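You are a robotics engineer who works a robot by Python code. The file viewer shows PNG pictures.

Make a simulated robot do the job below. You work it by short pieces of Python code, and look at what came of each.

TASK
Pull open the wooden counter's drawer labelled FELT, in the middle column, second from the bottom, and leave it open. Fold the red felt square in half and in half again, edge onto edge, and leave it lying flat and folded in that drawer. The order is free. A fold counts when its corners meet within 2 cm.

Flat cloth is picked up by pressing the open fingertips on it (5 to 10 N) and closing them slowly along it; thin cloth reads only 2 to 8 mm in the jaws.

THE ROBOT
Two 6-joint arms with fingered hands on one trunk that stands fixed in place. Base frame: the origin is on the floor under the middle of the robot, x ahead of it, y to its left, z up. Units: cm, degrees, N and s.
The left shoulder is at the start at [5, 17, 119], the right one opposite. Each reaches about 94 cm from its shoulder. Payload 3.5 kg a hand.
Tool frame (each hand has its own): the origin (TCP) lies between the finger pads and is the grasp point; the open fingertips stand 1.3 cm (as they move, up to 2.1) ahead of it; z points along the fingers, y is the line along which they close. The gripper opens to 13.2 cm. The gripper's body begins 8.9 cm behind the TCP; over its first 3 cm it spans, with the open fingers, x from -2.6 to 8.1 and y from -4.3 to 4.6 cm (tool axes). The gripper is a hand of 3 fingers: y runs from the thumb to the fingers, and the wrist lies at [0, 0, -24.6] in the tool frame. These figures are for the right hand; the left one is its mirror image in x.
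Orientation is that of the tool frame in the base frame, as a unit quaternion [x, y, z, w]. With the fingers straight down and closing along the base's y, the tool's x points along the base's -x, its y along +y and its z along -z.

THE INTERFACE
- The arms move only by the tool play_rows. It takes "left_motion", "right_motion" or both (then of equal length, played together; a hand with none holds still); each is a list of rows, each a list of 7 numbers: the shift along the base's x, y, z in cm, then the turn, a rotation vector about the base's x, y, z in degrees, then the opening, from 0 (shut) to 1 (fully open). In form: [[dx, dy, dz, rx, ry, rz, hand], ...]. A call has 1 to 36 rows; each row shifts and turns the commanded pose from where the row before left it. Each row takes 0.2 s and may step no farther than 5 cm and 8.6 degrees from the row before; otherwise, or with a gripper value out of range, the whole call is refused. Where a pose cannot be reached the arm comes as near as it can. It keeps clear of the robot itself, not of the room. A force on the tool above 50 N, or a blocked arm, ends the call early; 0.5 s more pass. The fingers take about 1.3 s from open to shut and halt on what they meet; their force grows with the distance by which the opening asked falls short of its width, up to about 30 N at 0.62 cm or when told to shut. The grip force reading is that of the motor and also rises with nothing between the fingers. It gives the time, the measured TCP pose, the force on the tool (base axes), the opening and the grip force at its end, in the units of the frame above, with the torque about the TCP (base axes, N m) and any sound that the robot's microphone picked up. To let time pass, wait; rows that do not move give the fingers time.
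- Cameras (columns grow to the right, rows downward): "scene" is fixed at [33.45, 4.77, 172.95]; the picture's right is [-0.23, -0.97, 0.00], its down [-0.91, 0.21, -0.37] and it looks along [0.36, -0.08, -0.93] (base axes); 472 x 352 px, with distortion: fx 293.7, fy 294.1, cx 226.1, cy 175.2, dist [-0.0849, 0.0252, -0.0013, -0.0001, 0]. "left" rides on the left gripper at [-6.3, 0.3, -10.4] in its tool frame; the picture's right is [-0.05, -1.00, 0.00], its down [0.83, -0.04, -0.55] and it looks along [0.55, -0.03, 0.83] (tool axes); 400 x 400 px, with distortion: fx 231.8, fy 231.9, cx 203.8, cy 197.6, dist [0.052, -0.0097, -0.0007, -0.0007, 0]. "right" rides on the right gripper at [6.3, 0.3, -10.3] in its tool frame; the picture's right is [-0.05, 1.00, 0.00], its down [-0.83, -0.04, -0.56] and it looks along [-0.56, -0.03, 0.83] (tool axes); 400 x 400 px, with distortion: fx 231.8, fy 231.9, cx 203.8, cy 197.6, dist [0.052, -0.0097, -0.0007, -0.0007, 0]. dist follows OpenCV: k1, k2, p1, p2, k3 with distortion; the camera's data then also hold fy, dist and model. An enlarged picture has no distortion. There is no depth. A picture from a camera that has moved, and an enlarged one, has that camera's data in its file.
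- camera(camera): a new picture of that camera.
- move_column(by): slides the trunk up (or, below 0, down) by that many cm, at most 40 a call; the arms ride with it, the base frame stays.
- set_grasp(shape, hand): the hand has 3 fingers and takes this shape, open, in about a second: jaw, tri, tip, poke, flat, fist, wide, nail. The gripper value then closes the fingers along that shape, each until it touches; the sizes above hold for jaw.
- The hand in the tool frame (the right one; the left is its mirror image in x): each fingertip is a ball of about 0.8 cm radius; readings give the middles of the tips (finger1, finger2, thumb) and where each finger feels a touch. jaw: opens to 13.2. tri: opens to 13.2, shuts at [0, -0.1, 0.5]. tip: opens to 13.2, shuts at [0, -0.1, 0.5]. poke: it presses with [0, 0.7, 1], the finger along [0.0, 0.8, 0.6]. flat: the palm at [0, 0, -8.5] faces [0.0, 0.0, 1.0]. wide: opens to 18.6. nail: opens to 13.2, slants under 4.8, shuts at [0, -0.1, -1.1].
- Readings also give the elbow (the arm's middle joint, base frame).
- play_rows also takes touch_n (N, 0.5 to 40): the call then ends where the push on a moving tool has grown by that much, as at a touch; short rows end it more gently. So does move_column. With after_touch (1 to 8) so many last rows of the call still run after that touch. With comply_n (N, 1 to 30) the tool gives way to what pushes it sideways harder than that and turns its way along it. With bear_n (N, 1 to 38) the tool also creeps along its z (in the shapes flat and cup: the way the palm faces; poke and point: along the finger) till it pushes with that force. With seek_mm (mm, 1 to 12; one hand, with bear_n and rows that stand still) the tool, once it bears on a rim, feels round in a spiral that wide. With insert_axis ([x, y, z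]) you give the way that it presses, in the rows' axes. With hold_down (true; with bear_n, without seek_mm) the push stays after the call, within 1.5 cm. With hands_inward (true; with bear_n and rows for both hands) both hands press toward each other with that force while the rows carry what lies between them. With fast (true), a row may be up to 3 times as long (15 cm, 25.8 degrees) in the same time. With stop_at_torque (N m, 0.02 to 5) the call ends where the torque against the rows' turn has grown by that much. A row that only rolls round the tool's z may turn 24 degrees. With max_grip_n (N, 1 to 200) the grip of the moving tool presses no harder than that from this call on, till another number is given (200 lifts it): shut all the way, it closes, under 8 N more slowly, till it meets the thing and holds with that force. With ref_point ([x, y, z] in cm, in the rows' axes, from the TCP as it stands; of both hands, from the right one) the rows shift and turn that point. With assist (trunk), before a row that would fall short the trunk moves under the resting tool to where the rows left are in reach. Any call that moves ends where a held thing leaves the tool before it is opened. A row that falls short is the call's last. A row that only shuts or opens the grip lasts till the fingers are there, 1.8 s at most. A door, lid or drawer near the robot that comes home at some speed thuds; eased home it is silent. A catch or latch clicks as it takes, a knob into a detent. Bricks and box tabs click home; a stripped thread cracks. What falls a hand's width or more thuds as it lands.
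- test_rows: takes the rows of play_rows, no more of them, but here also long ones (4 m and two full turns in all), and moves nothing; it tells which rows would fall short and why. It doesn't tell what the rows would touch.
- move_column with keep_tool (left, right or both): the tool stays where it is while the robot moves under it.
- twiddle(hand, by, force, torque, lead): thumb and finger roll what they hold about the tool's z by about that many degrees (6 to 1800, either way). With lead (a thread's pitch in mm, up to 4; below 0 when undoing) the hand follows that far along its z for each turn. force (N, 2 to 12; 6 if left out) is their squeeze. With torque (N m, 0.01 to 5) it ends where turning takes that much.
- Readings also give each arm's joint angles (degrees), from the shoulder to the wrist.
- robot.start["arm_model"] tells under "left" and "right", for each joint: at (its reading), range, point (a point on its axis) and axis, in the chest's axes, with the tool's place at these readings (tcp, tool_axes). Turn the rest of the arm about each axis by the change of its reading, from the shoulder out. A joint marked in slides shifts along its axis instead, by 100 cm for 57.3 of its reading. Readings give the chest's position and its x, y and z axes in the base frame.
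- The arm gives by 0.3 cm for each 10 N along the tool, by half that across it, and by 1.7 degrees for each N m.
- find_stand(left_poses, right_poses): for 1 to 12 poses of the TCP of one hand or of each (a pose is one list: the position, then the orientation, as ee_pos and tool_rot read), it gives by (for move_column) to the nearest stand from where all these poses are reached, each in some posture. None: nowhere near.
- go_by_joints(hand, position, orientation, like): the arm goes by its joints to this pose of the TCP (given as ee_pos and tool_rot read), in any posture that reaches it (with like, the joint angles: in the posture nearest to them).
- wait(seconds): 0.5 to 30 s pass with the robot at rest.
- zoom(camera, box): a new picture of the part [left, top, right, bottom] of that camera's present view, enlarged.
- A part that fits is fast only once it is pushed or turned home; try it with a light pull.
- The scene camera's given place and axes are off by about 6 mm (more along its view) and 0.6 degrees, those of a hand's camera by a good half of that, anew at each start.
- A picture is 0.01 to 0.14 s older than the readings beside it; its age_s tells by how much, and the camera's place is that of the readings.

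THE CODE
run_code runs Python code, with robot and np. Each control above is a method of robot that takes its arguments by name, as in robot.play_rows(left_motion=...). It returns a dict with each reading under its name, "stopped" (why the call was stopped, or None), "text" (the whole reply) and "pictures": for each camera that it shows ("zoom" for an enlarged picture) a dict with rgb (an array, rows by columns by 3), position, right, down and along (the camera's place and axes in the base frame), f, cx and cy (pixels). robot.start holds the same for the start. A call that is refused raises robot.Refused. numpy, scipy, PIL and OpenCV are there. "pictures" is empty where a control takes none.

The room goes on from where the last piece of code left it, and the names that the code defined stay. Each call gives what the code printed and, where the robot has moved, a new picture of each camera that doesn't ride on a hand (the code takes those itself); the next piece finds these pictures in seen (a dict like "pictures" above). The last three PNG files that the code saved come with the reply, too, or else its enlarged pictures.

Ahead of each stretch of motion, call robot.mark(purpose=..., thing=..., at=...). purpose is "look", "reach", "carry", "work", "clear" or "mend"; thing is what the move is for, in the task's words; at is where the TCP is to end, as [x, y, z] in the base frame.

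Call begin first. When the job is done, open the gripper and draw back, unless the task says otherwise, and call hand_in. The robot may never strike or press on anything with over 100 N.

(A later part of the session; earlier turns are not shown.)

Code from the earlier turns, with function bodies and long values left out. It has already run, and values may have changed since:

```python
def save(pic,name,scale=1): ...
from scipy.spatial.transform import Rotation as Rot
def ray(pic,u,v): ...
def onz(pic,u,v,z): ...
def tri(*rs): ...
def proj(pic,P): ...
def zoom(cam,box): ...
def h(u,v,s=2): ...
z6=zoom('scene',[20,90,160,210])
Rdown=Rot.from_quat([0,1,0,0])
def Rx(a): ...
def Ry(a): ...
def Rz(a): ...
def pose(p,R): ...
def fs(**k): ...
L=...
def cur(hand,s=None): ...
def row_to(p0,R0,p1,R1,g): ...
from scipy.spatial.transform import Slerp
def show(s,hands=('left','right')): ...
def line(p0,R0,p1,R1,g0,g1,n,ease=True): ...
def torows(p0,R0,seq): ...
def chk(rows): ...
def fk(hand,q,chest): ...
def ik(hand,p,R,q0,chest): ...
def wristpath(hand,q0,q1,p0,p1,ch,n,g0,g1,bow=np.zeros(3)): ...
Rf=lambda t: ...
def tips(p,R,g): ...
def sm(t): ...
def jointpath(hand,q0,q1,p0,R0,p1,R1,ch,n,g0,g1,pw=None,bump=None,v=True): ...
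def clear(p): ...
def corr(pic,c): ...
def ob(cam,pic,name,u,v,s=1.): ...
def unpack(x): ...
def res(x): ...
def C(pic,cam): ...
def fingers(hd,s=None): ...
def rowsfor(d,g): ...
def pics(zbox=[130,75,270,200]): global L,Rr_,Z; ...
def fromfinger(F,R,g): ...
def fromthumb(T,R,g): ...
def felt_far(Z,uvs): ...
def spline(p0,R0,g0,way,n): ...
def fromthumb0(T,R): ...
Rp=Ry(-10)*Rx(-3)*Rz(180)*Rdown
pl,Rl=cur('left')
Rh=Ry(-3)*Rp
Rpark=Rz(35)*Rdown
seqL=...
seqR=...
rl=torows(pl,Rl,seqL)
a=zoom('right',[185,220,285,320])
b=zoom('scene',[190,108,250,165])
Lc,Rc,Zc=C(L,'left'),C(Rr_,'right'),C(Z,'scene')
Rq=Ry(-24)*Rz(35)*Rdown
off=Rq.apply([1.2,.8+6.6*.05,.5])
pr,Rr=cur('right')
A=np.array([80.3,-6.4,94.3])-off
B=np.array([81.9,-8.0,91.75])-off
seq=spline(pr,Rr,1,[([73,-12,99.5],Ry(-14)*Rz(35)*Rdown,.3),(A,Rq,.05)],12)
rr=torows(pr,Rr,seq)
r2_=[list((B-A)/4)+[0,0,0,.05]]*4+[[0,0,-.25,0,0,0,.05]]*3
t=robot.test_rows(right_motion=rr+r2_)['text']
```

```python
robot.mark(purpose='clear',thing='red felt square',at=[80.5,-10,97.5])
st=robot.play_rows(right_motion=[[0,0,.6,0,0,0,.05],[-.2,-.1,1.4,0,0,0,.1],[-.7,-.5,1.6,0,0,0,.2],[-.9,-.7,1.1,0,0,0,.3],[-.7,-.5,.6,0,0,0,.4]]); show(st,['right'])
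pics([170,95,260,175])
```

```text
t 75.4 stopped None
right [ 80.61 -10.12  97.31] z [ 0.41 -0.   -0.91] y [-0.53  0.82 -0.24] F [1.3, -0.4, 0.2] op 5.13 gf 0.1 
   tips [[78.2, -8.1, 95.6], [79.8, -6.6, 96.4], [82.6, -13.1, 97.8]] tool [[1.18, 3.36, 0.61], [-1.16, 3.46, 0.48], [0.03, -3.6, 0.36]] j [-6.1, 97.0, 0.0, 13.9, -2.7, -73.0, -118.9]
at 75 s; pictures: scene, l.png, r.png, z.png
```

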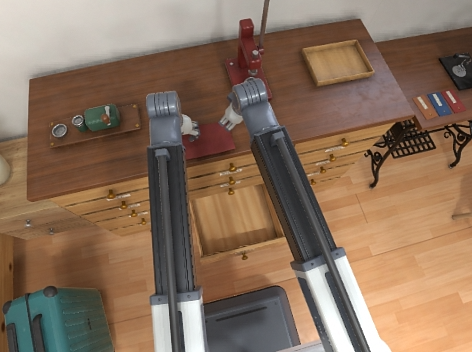

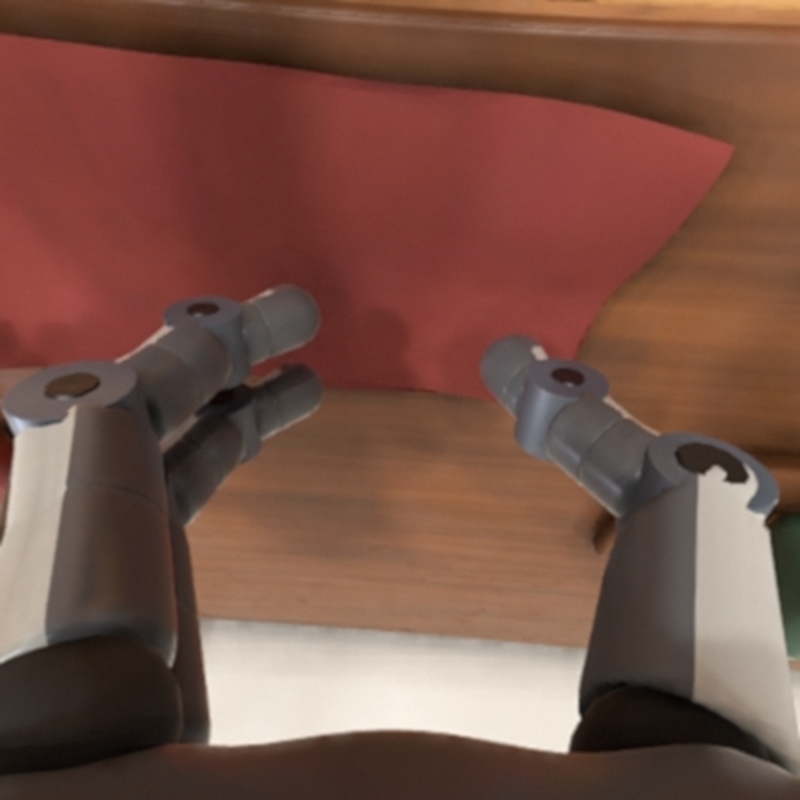

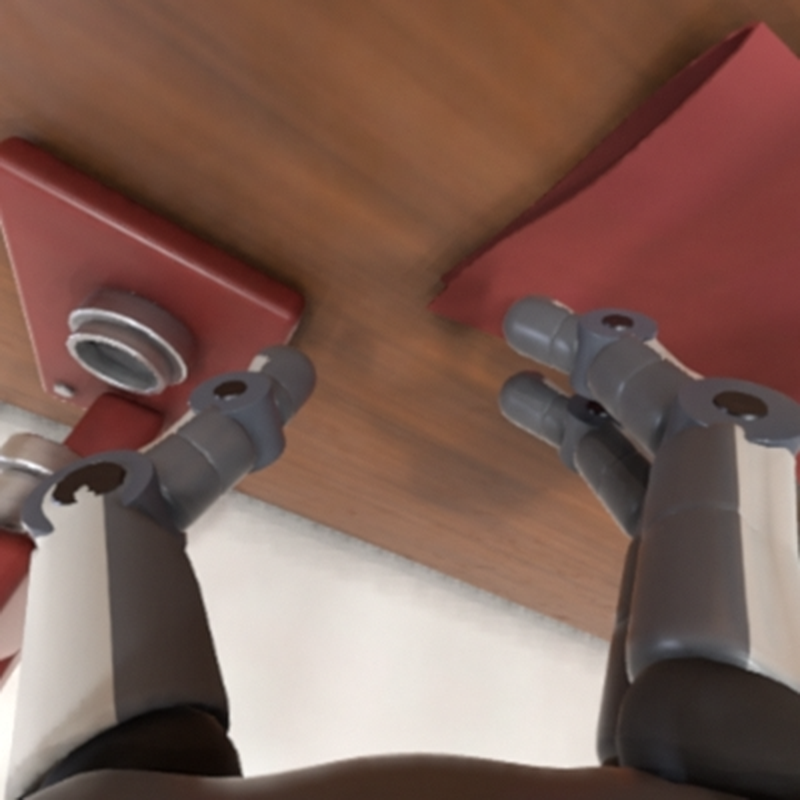

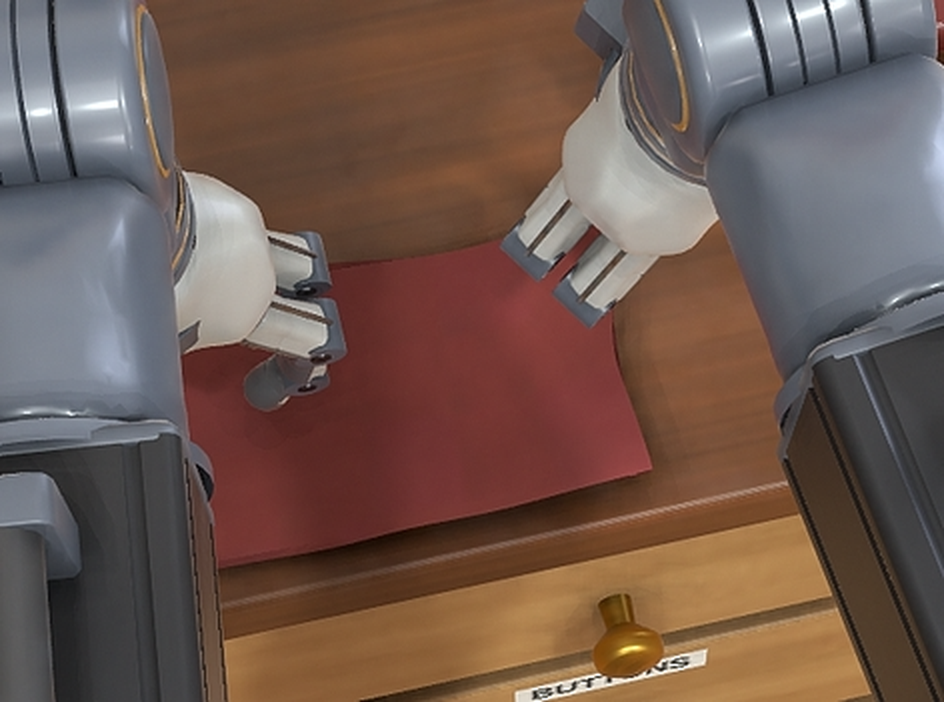

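```python
pl,Rl=cur('left');pr,Rr=cur('right')
seqL=line(pl,Rl,[77.95,7.9,92.5],Rp,.33,.33,10)
seqR=line(pr,Rr,[64,-21,103],Rz(40)*Rdown,.4,1,10)
rl=torows(pl,Rl,seqL);rr=torows(pr,Rr,seqR);chk(rl);chk(rr)
t=robot.test_rows(left_motion=rl,right_motion=rr)['text'];print(t)
if t.startswith('every'):
    robot.mark(purpose='reach',thing='red felt square, folded once',at=[77.95,7.9,91.7])
    st=robot.play_rows(left_motion=rl,right_motion=rr)
    st=robot.play_rows(left_motion=[[0,0,-.25,0,0,0,.33]]*5,touch_n=3); show(st,['left'])
    pics([140,85,260,175])
```

```text
10 rows; max step 0.4 0.36
10 rows; max step 2.56 3.05
every row is in reach
left fingertips at the last pose, as now bent (base frame): [[76.8, 5.0, 92.0], [79.2, 4.9, 92.4], [78.0, 11.0, 92.0]]
right fingertips at the last pose, as now bent (base frame): [[60.9, -19.1, 102.3], [62.7, -17.6, 102.4], [66.2, -23.7, 102.5]]
t 79.3 stopped stopped in row 5 (left hand): the force on the tool changed by as much as was asked; the commanded pose now lies on the row's line, as far along as the tool got
left [77.96  8.04 91.72] z [ 0.18 -0.05 -0.98] y [-0.01 -1.    0.05] F [-0.6, 0.1, 2.1] op 4.45 gf 0.0 
   tips [[76.9, 5.0, 91.1], [79.3, 5.1, 91.6], [78.1, 11.1, 91.2]] tool [[-1.14, 3.03, 0.56], [1.25, 2.93, 0.48], [0.0, -3.1, 0.38]] j [-6.6, 93.5, 0.0, 15.5, 1.5, -82.9, -83.7]
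at 79 s; pictures: scene, l.png, r.png, z.png
```

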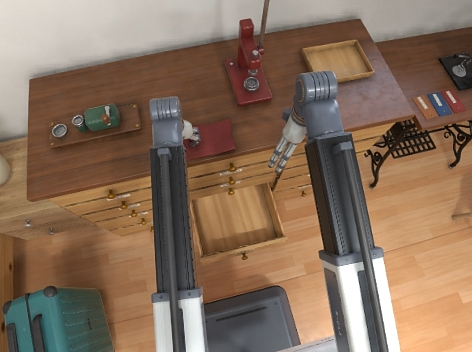

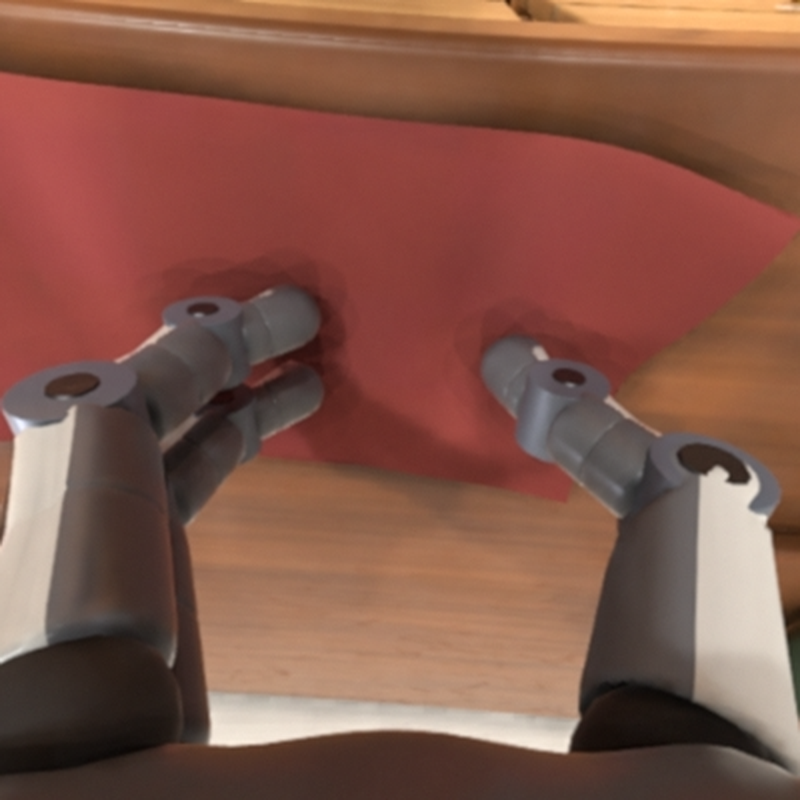

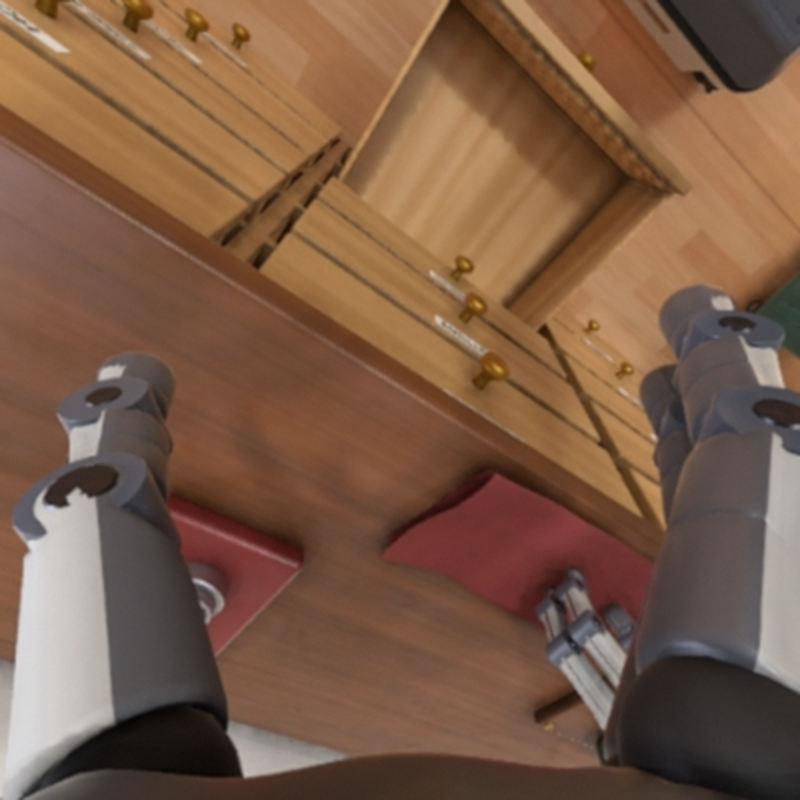

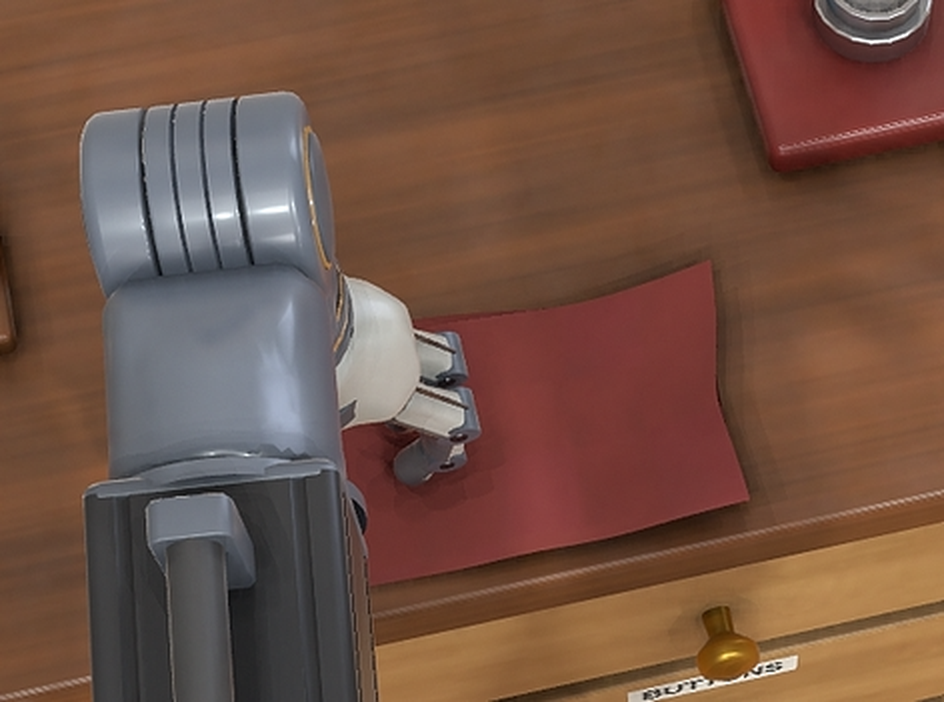

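```python
pl,Rl=cur('left')
N=24
ts=np.linspace(0,1,N+1)[1:]
seqT=[(pl+(np.array([74.55,9.5,pl[2]])-pl)*t**1.3,Rz(90*t)*Rl,.33) for t in ts]
rowsT=torows(pl,Rl,seqT); chk(rowsT)
t=robot.test_rows(left_motion=rowsT)['text'];print(t)
if t.startswith('every'):
    robot.mark(purpose='work',thing='red felt square: turn its short end to the counter edge',at=[74.55,9.5,91.7])
    half=[[v*.5 for v in rowsT[0][:6]]+[.33]]*2
    st=robot.play_rows(left_motion=[[0,0,0,0,0,0,.33]]*2+half+rowsT[1:7],bear_n=5,insert_axis=[0,0,-1]); show(st,['left'])
    pics([140,85,260,175])
```

```text
24 rows; max step 0.2 3.75
every row is in reach
left fingertips at the last pose, as now bent (base frame): [[77.6, 8.3, 91.2], [77.6, 10.7, 91.6], [71.5, 9.5, 91.2]]
t 81.7 stopped None
left [77.19  8.09 91.92] z [ 0.18  0.04 -0.98] y [ 0.43 -0.9   0.04] F [1.8, 0.2, 6.4] op 4.27 gf 0.0 
   tips [[77.6, 4.9, 91.3], [79.6, 6.0, 91.8], [76.0, 10.8, 91.3]] tool [[-1.14, 3.03, 0.56], [1.25, 2.93, 0.48], [-0.01, -2.96, 0.48]] j [-8.2, 93.5, 0.0, 15.2, -3.6, -83.4, -56.1]
at 82 s; pictures: scene, l.png, r.png, z.png
```

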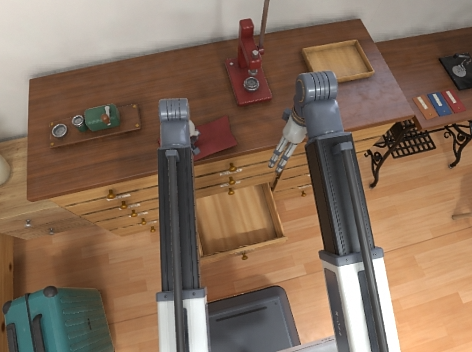

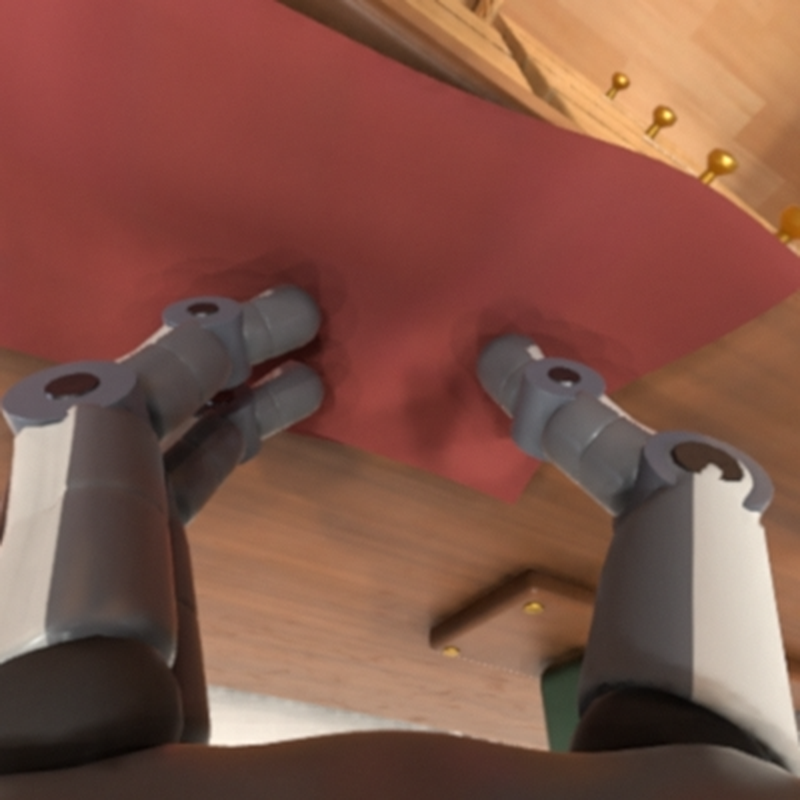

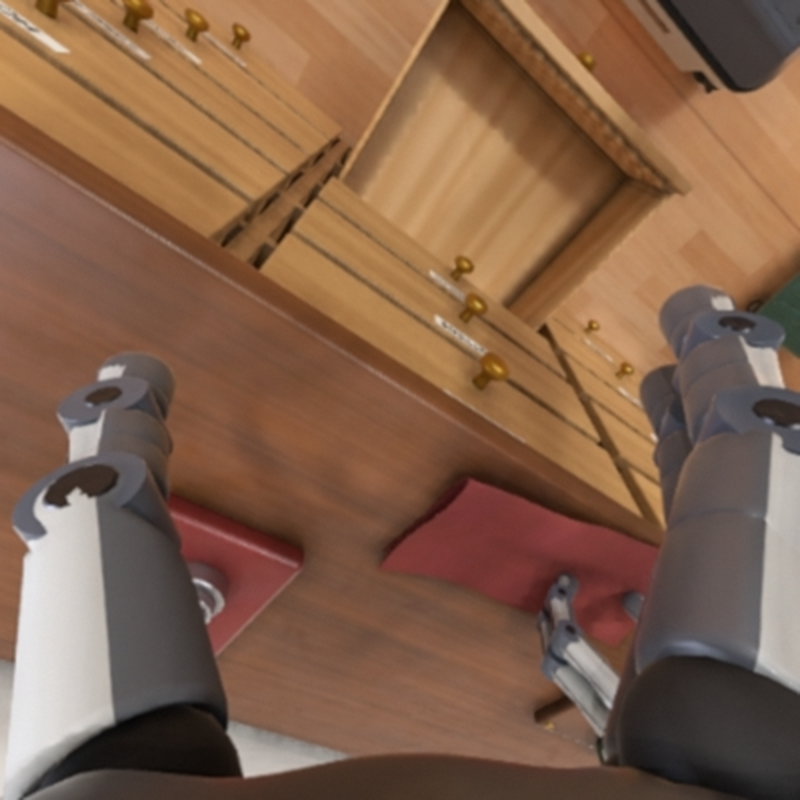

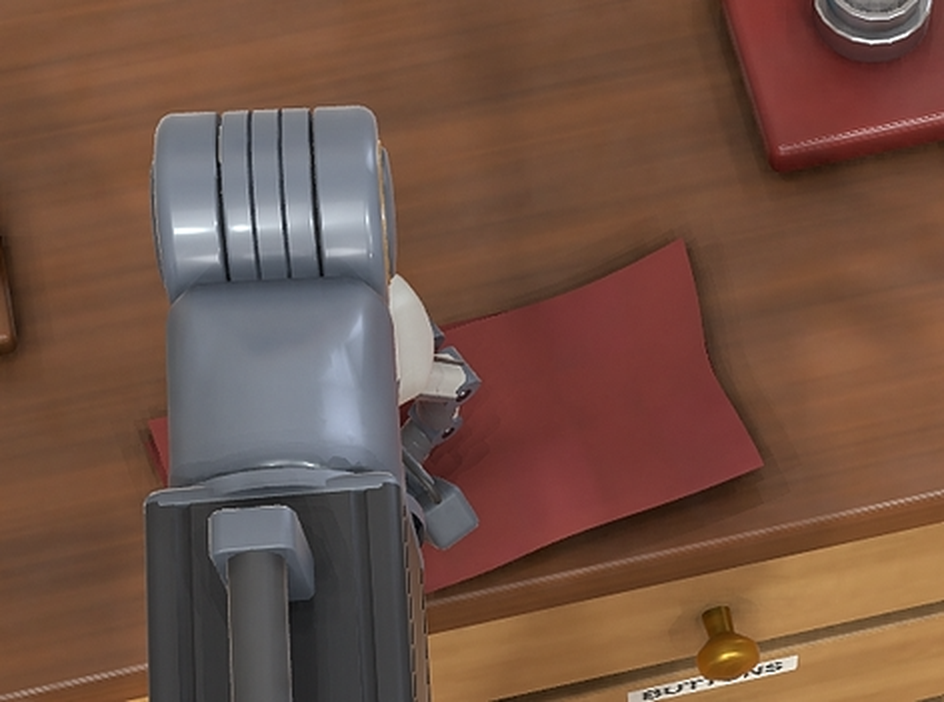

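```python
a=zoom('right',[180,210,340,370]); save(a,'a.png',2)
b=zoom('left',[140,130,310,300]); save(b,'b.png',2)
Lc,Rc,Zc=C(L,'left'),C(Rr_,'right'),C(Z,'scene')
print('far R corner',tri(ray(Rc,*h(382,568)),ray(Zc,*h(682,239))))
print('fold R',tri(ray(Rc,*h(469,479)),ray(Zc,*h(763,464))))
print('far L',tri(ray(Lc,*h(515,504)),ray(Zc,*h(149,419))), onz(Lc,*h(515,504),90.5))
print('fold L',onz(Lc,*h(800,270),91.3))
```

```text
far R corner (array([84.71519089, -8.28444086, 91.38364871]), [0.01, 0.01])
fold R (array([73.64582117, -9.00585828, 91.26000307]), [0.06, 0.06])
far L (array([81.45460209, 15.08069718, 91.31479761]), [0.01, 0.01]) [82.41031663 15.91310553 90.5       ]
fold L [70.77068229 14.58159213 91.3       ]
at 82 s; pictures: a.png, b.png
```

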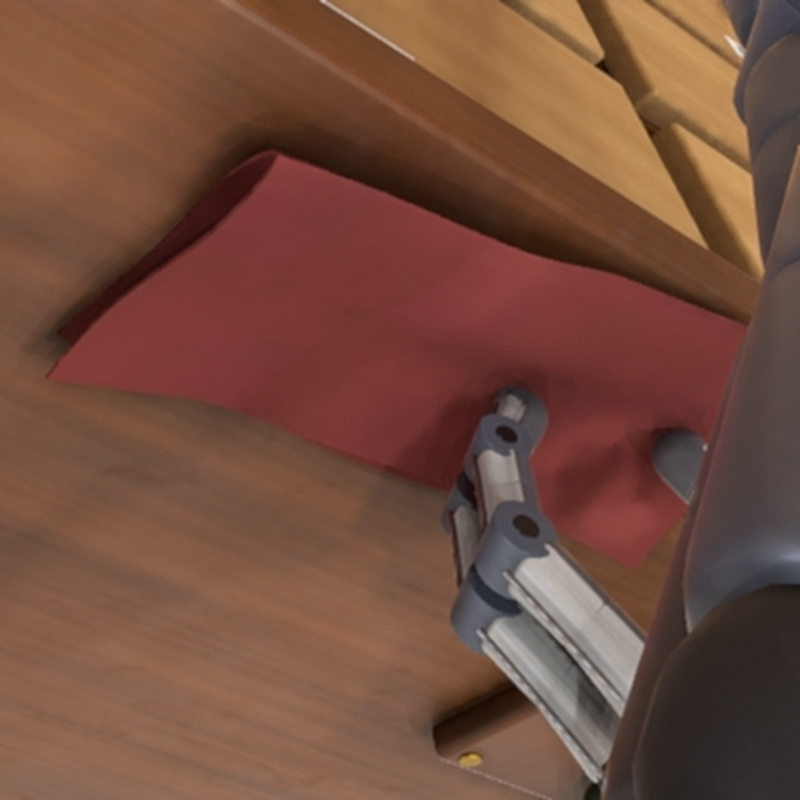

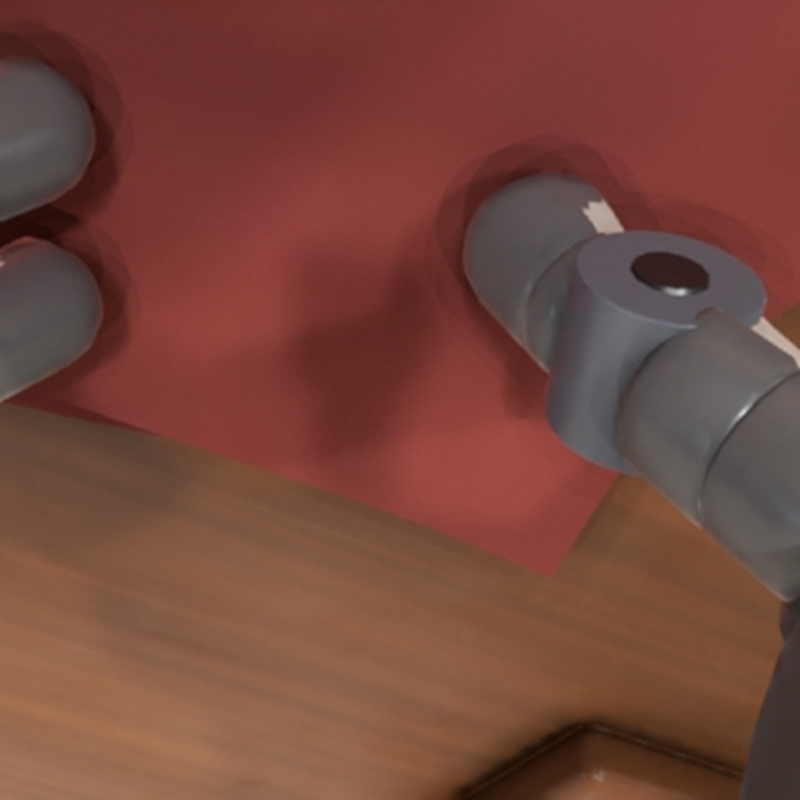

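```python
print(st['left_ft_torque'],st['left_contact_force'])
def share(s,hd='left'):
    p,R=cur(hd,s); F=np.array(s[hd+'_contact_force']); T=np.array(s[hd+'_ft_torque'])*100
    # centre of pressure on the plane of the cloth
    h_=90.4-p[2]
    cy=(T[0]+h_*F[1])/F[2]; cx=-(T[1]-h_*F[0])/F[2]
    print('F',F,'centre of pressure',(p[:2]+[cx,cy]).round(1),'tips',fingers(hd,s).round(1).tolist())
share(st)
```

```text
[0.16, 0.05, -0.03] [1.8, 0.2, 6.4]
F [1.8 0.2 6.4] centre of pressure [76.  10.5] tips [[77.6, 4.9, 91.3], [79.6, 6.0, 91.8], [76.0, 10.8, 91.3]]
at 82 s; pictures: none, as the robot has not moved
```

```python
def Rturn(psi,al,dh):
    be=np.degrees(np.arcsin((dh+1.2*abs(np.sin(np.radians(al)))+.1)/6))
    return Rz(psi)*Ry(-al)*Rx(-be)*Rz(180)*Rdown
def Pturn(psi):
    t=np.clip((psi-26)/(90-26),0,1)
    return np.array([77.2+(74.2-77.2)*t,8.1+(11-8.1)*t])
def alpha(psi): return float(np.interp(psi,[26,60,92,110],[10.5,8,0,-7]))
def turnrows(psis,dh):
    p,R=cur('left')
    return torows(p,R,[(np.r_[Pturn(a),p[2]],Rturn(a,alpha(a),dh),.33) for a in psis])
print(robot.test_rows(left_motion=turnrows(np.arange(26,110,4),-.2))['text'])
rows=turnrows([26,26,26,28,31,35,39,43,47,50],-.2); chk(rows)
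st=robot.play_rows(left_motion=rows,bear_n=7,insert_axis=[0,0,-1]); show(st,['left']); share(st)
pics([140,85,260,175])
```

```text
every row is in reach
left fingertips at the last pose, as now bent (base frame): [[77.4, 10.7, 91.2], [76.8, 13.0, 91.0], [71.3, 10.2, 91.2]]
10 rows; max step 0.26 4.02
t 84.2 stopped None
left [76.28  9.21 91.7 ] z [ 0.11  0.09 -0.99] y [ 0.77 -0.64  0.03] F [0.2, -2.5, 5.0] op 3.7 gf 2.3 
   tips [[77.6, 6.6, 91.2], [78.8, 8.7, 91.6], [74.4, 10.8, 91.3]] tool [[-1.21, 2.65, 0.37], [1.17, 2.23, 0.37], [-0.01, -2.51, 0.33]] j [-8.5, 93.5, 0.0, 15.5, -6.3, -87.8, -31.4]
F [ 0.2 -2.5  5. ] centre of pressure [77.6  8.1] tips [[77.6, 6.6, 91.2], [78.8, 8.7, 91.6], [74.4, 10.8, 91.3]]
at 85 s; pictures: scene, l.png, r.png, z.png
```

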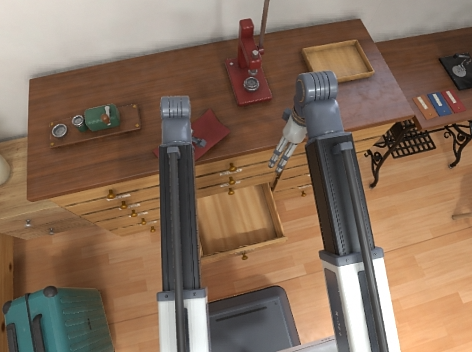

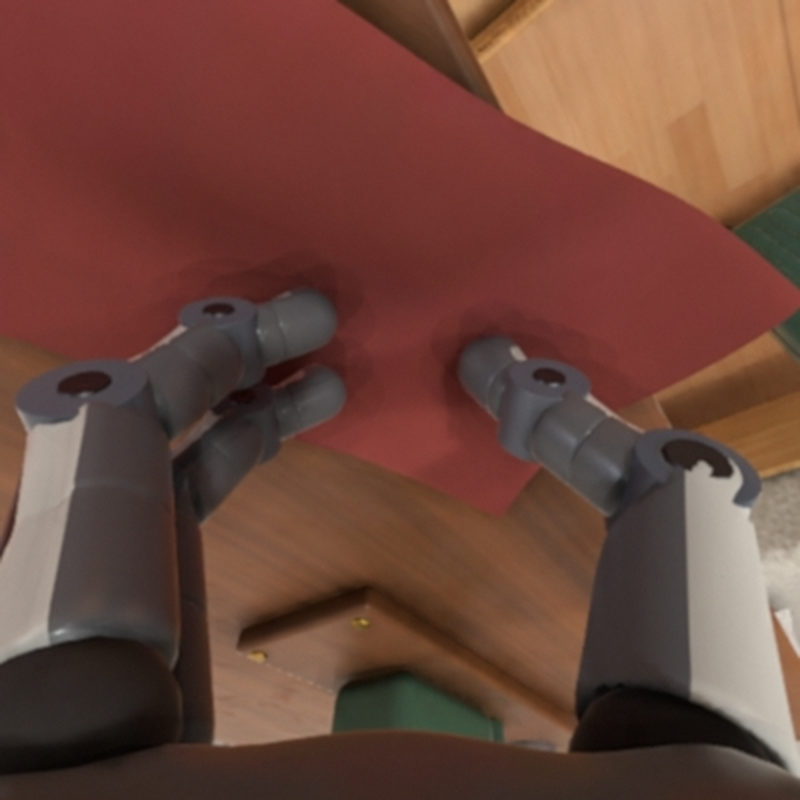

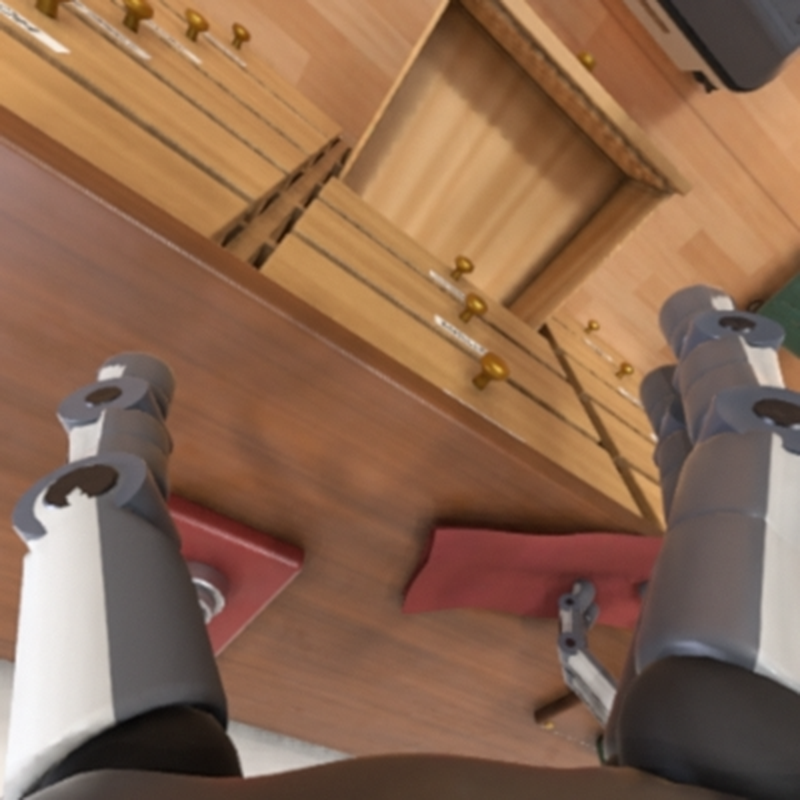

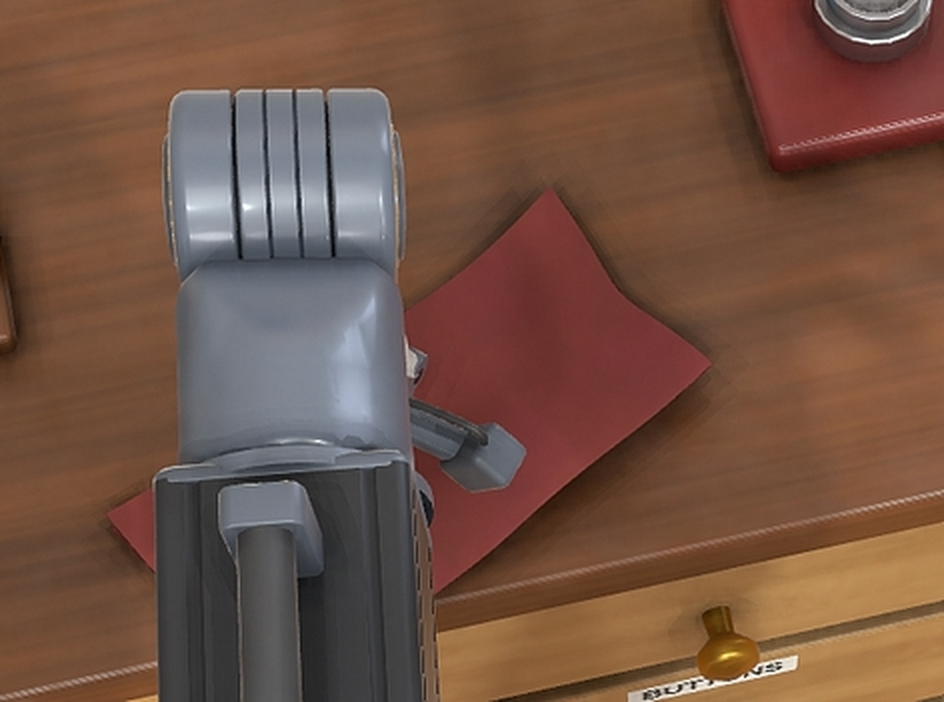

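```python
rows=turnrows([52,56,60,64,68,72,76,79],-.16); chk(rows)
st=robot.play_rows(left_motion=rows,bear_n=5,insert_axis=[0,0,-1]); show(st,['left']); share(st)
pics([140,85,260,175])
```

```text
8 rows; max step 0.31 4.15
t 86.2 stopped None
left [74.6  10.28 91.65] z [ 0.03  0.07 -1.  ] y [ 0.96 -0.27  0.01] F [0.4, -0.8, 3.2] op 3.39 gf 0.5 
   tips [[76.6, 8.5, 91.1], [77.2, 10.8, 91.2], [72.1, 11.0, 91.3]] tool [[-1.19, 2.41, 0.51], [1.2, 2.4, 0.53], [-0.01, -2.61, 0.36]] j [-7.0, 93.7, 0.0, 15.8, -4.3, -92.6, -9.0]
F [ 0.4 -0.8  3.2] centre of pressure [75.7  7.8] tips [[76.6, 8.5, 91.1], [77.2, 10.8, 91.2], [72.1, 11.0, 91.3]]
at 86 s; pictures: scene, l.png, r.png, z.png
```

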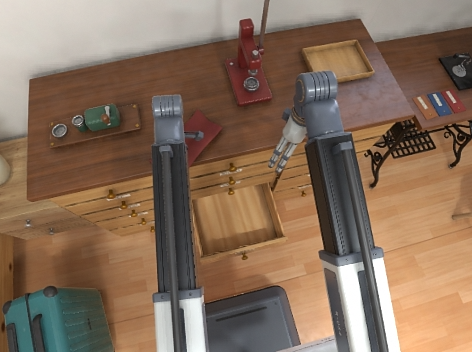

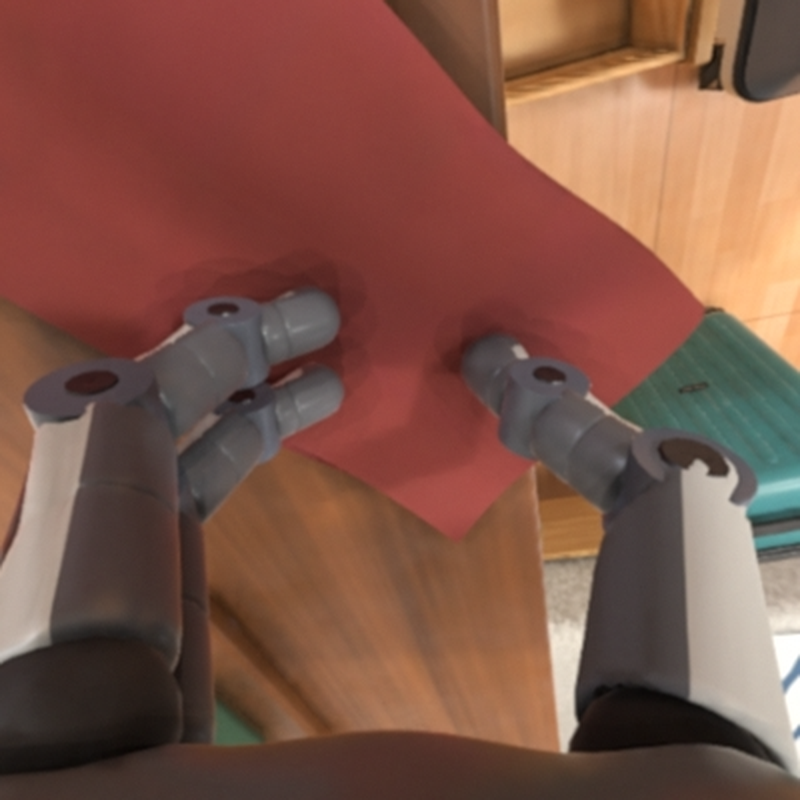

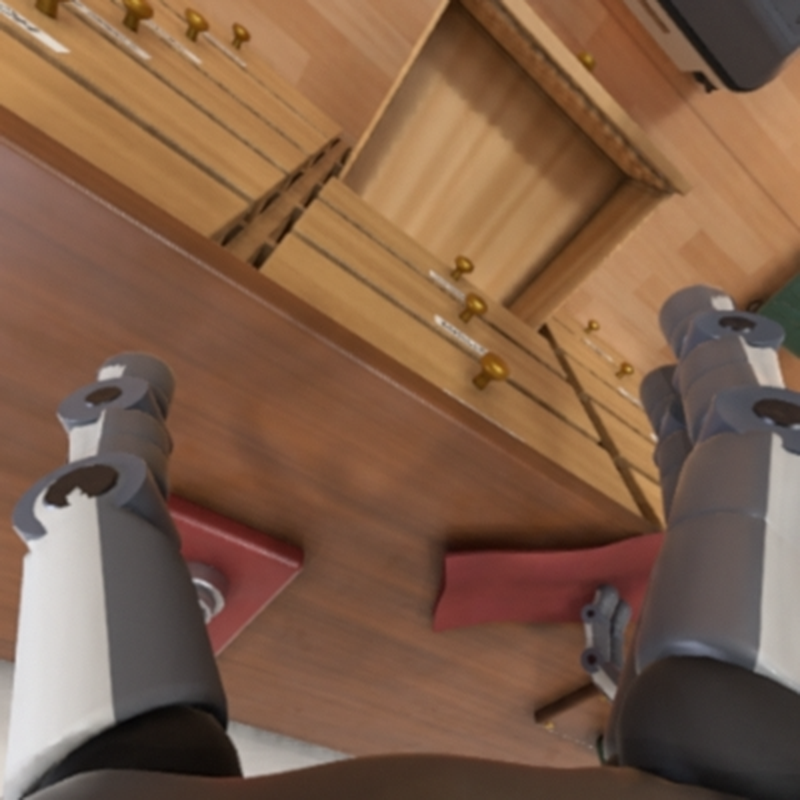

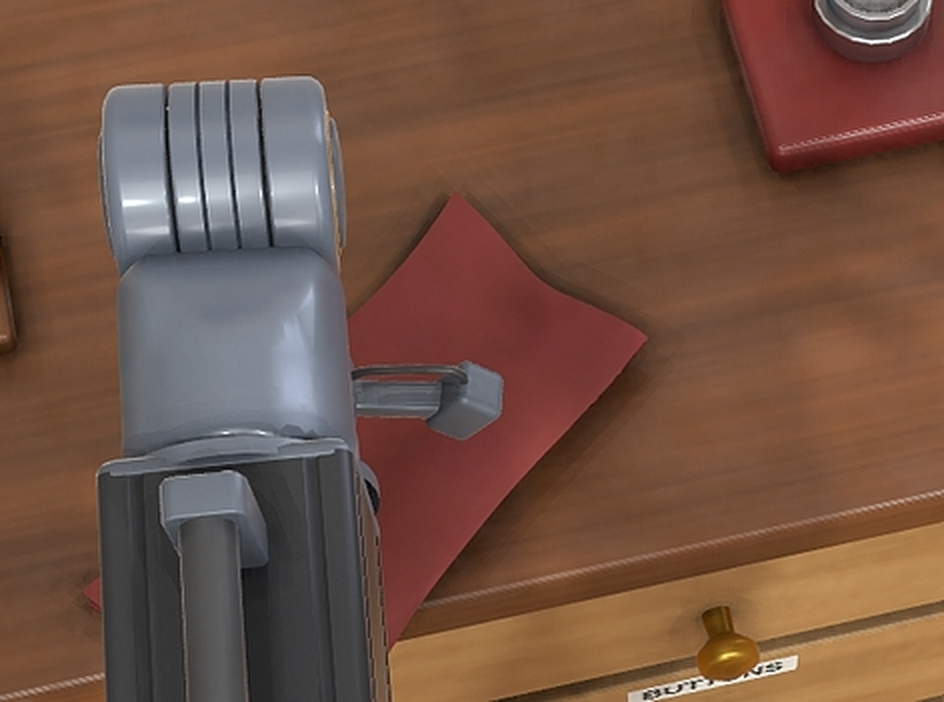

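```python
Lc,Rc,Zc=C(L,'left'),C(Rr_,'right'),C(Z,'scene')
a1=tri(ray(Rc,*h(434,631)),ray(Zc,*h(456,191)));a2=tri(ray(Rc,*h(446,551)),ray(Zc,*h(648,340)));a3=tri(ray(Lc,*h(456,541)),ray(Zc,*h(85,597)))
print(a1,a2,a3, onz(Lc,*h(706,313),90.8))
d=a1[0]-a3[0]; print('angle',np.degrees(np.arctan2(d[0],-d[1])),np.linalg.norm(d))
Zb=zoom('scene',[100,85,200,175]); save(Zb,'z.png',2)
print([onz(C(z6,'scene'),*h(*uv),91.5).round(1) for uv in [(762,93),(778,228)]])
```

```text
(array([89.45815506,  0.57108278, 91.16353533]), [0.02, 0.02]) (array([80.17357708, -5.71712306, 91.48103675]), [0.02, 0.02]) (array([74.4987965 , 18.90747936, 90.99989002]), [0.22, 0.22]) [66.8100692 10.8182144 90.8      ]
angle 39.208552871188495 23.665008519812325
[array([96. , 19.7, 91.5]), array([86.7, 20. , 91.5])]
at 86 s; pictures: z.png
```

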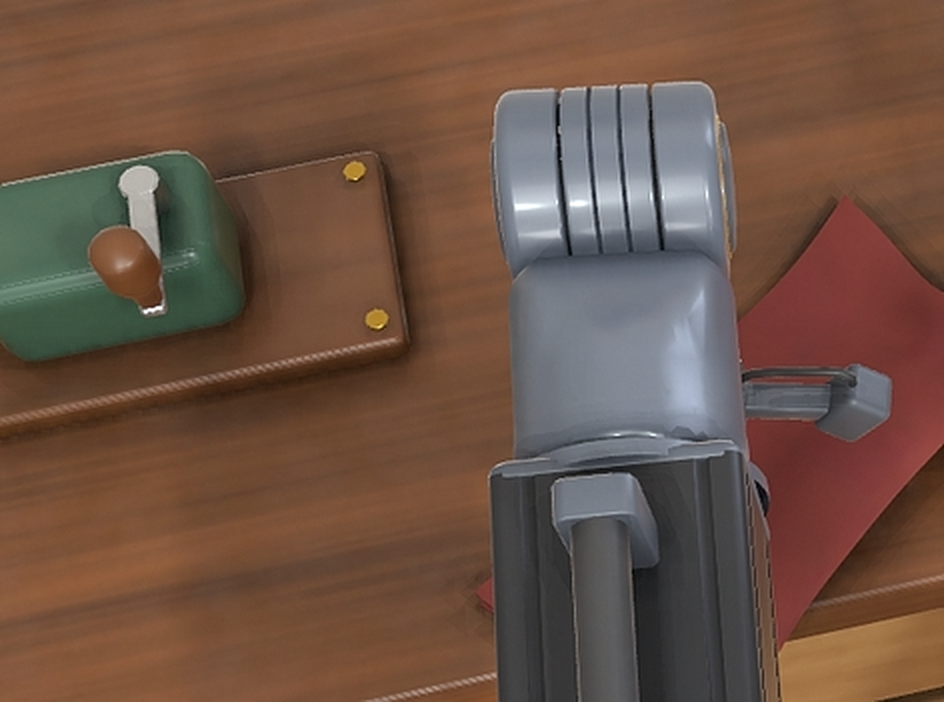

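```python
def Pturn(psi): return np.array([np.interp(psi,[74,90,105,130],[74.5,74.2,74.4,75.0]),np.interp(psi,[74,130],[10.3,9.5])])
def alpha(psi): return float(np.interp(psi,[74,92,110,135],[4,0,-4,-7]))
def thumbshare(s):
    p,R=cur('left',s); F=np.array(s['left_contact_force']); T=np.array(s['left_ft_torque'])*100
    h_=90.4-p[2]; c=p[:2]+[-(T[1]-h_*F[0])/F[2],(T[0]+h_*F[1])/F[2]]
    f=fingers('left',s); y=R.apply([0,1,0])[:2]
    return float((f[:2,:2].mean(0)-c)@y/((f[:2,:2].mean(0)-f[2,:2])@y))
print(robot.test_rows(left_motion=turnrows(np.arange(76,135,4),-.08))['text'])
dh=-.07
rows=turnrows([75,75,75,77,80,84,88,91],dh); chk(rows)
st=robot.play_rows(left_motion=rows,bear_n=8,insert_axis=[0,0,-1]); show(st,['left']); print('thumb share',thumbshare(st))
pics([140,85,260,175])
```

```text
every row is in reach
left fingertips at the last pose, as now bent (base frame): [[77.8, 10.3, 91.2], [76.2, 12.0, 90.9], [73.3, 7.8, 91.1]]
8 rows; max step 0.12 4.11
t 88.3 stopped None
left [74.24 10.05 91.66] z [ 0.    0.01 -1.  ] y [1.   0.02 0.  ] F [1.2, 0.0, 9.4] op 3.39 gf 0.8 
   tips [[76.7, 8.9, 91.2], [76.6, 11.3, 91.1], [71.8, 10.1, 91.2]] tool [[-1.19, 2.41, 0.51], [1.2, 2.4, 0.53], [0.05, -2.48, 0.41]] j [-5.9, 93.7, 0.0, 15.8, -0.4, -93.5, 6.9]
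thumb share 0.0872508808532818
at 88 s; pictures: scene, l.png, r.png, z.png
```

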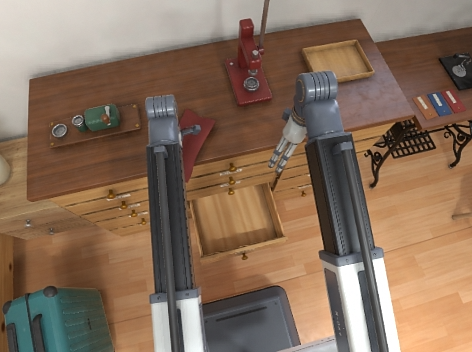

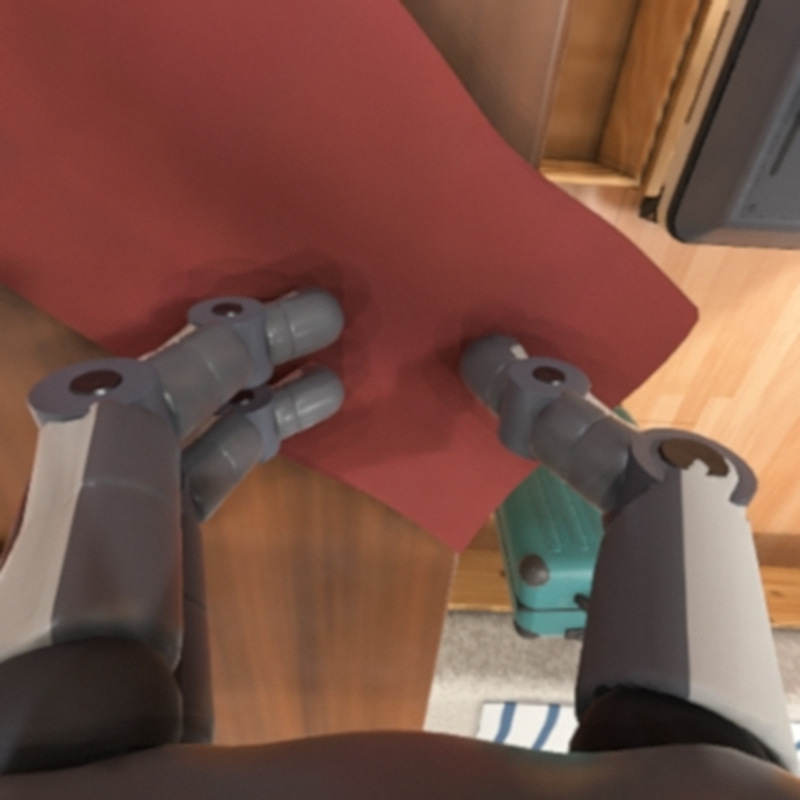

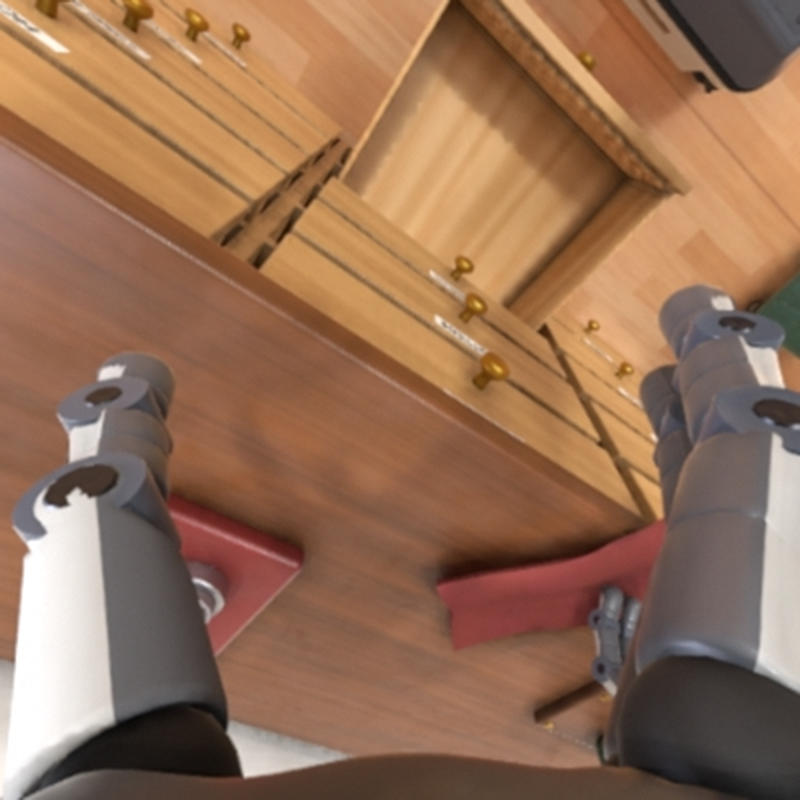

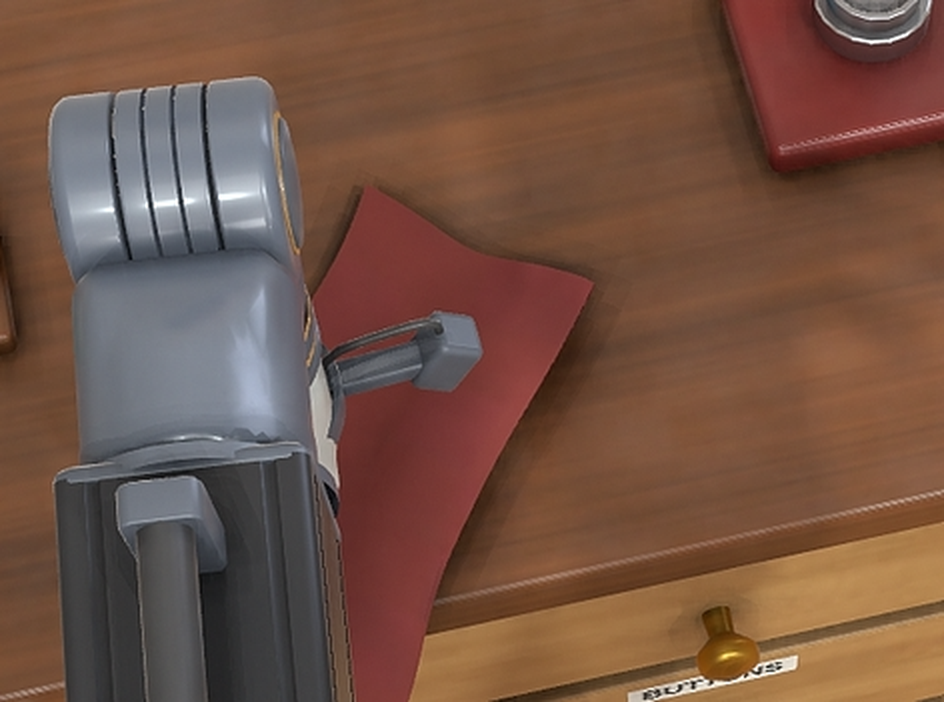

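```python
rows=turnrows([92,94,97,101,105,109,113,117,121,124,126],0.0); chk(rows)
st=robot.play_rows(left_motion=rows,bear_n=8,insert_axis=[0,0,-1]); show(st,['left']); print('thumb share',thumbshare(st))
pics([130,85,250,175])
```

```text
11 rows; max step 0.11 4.11
t 91.1 stopped None
left [74.82  9.61 91.6 ] z [ 0.09 -0.07 -0.99] y [0.81 0.59 0.03] F [1.1, -0.8, 7.3] op 3.41 gf 1.3 
   tips [[77.5, 10.0, 91.3], [76.0, 11.8, 91.0], [72.8, 8.0, 91.1]] tool [[-1.19, 2.41, 0.51], [1.18, 2.24, 0.5], [-0.04, -2.59, 0.43]] j [-4.8, 93.7, 0.0, 14.9, 3.4, -88.4, 41.0]
thumb share 0.3414579609174962
at 92 s; pictures: scene, l.png, r.png, z.png
```

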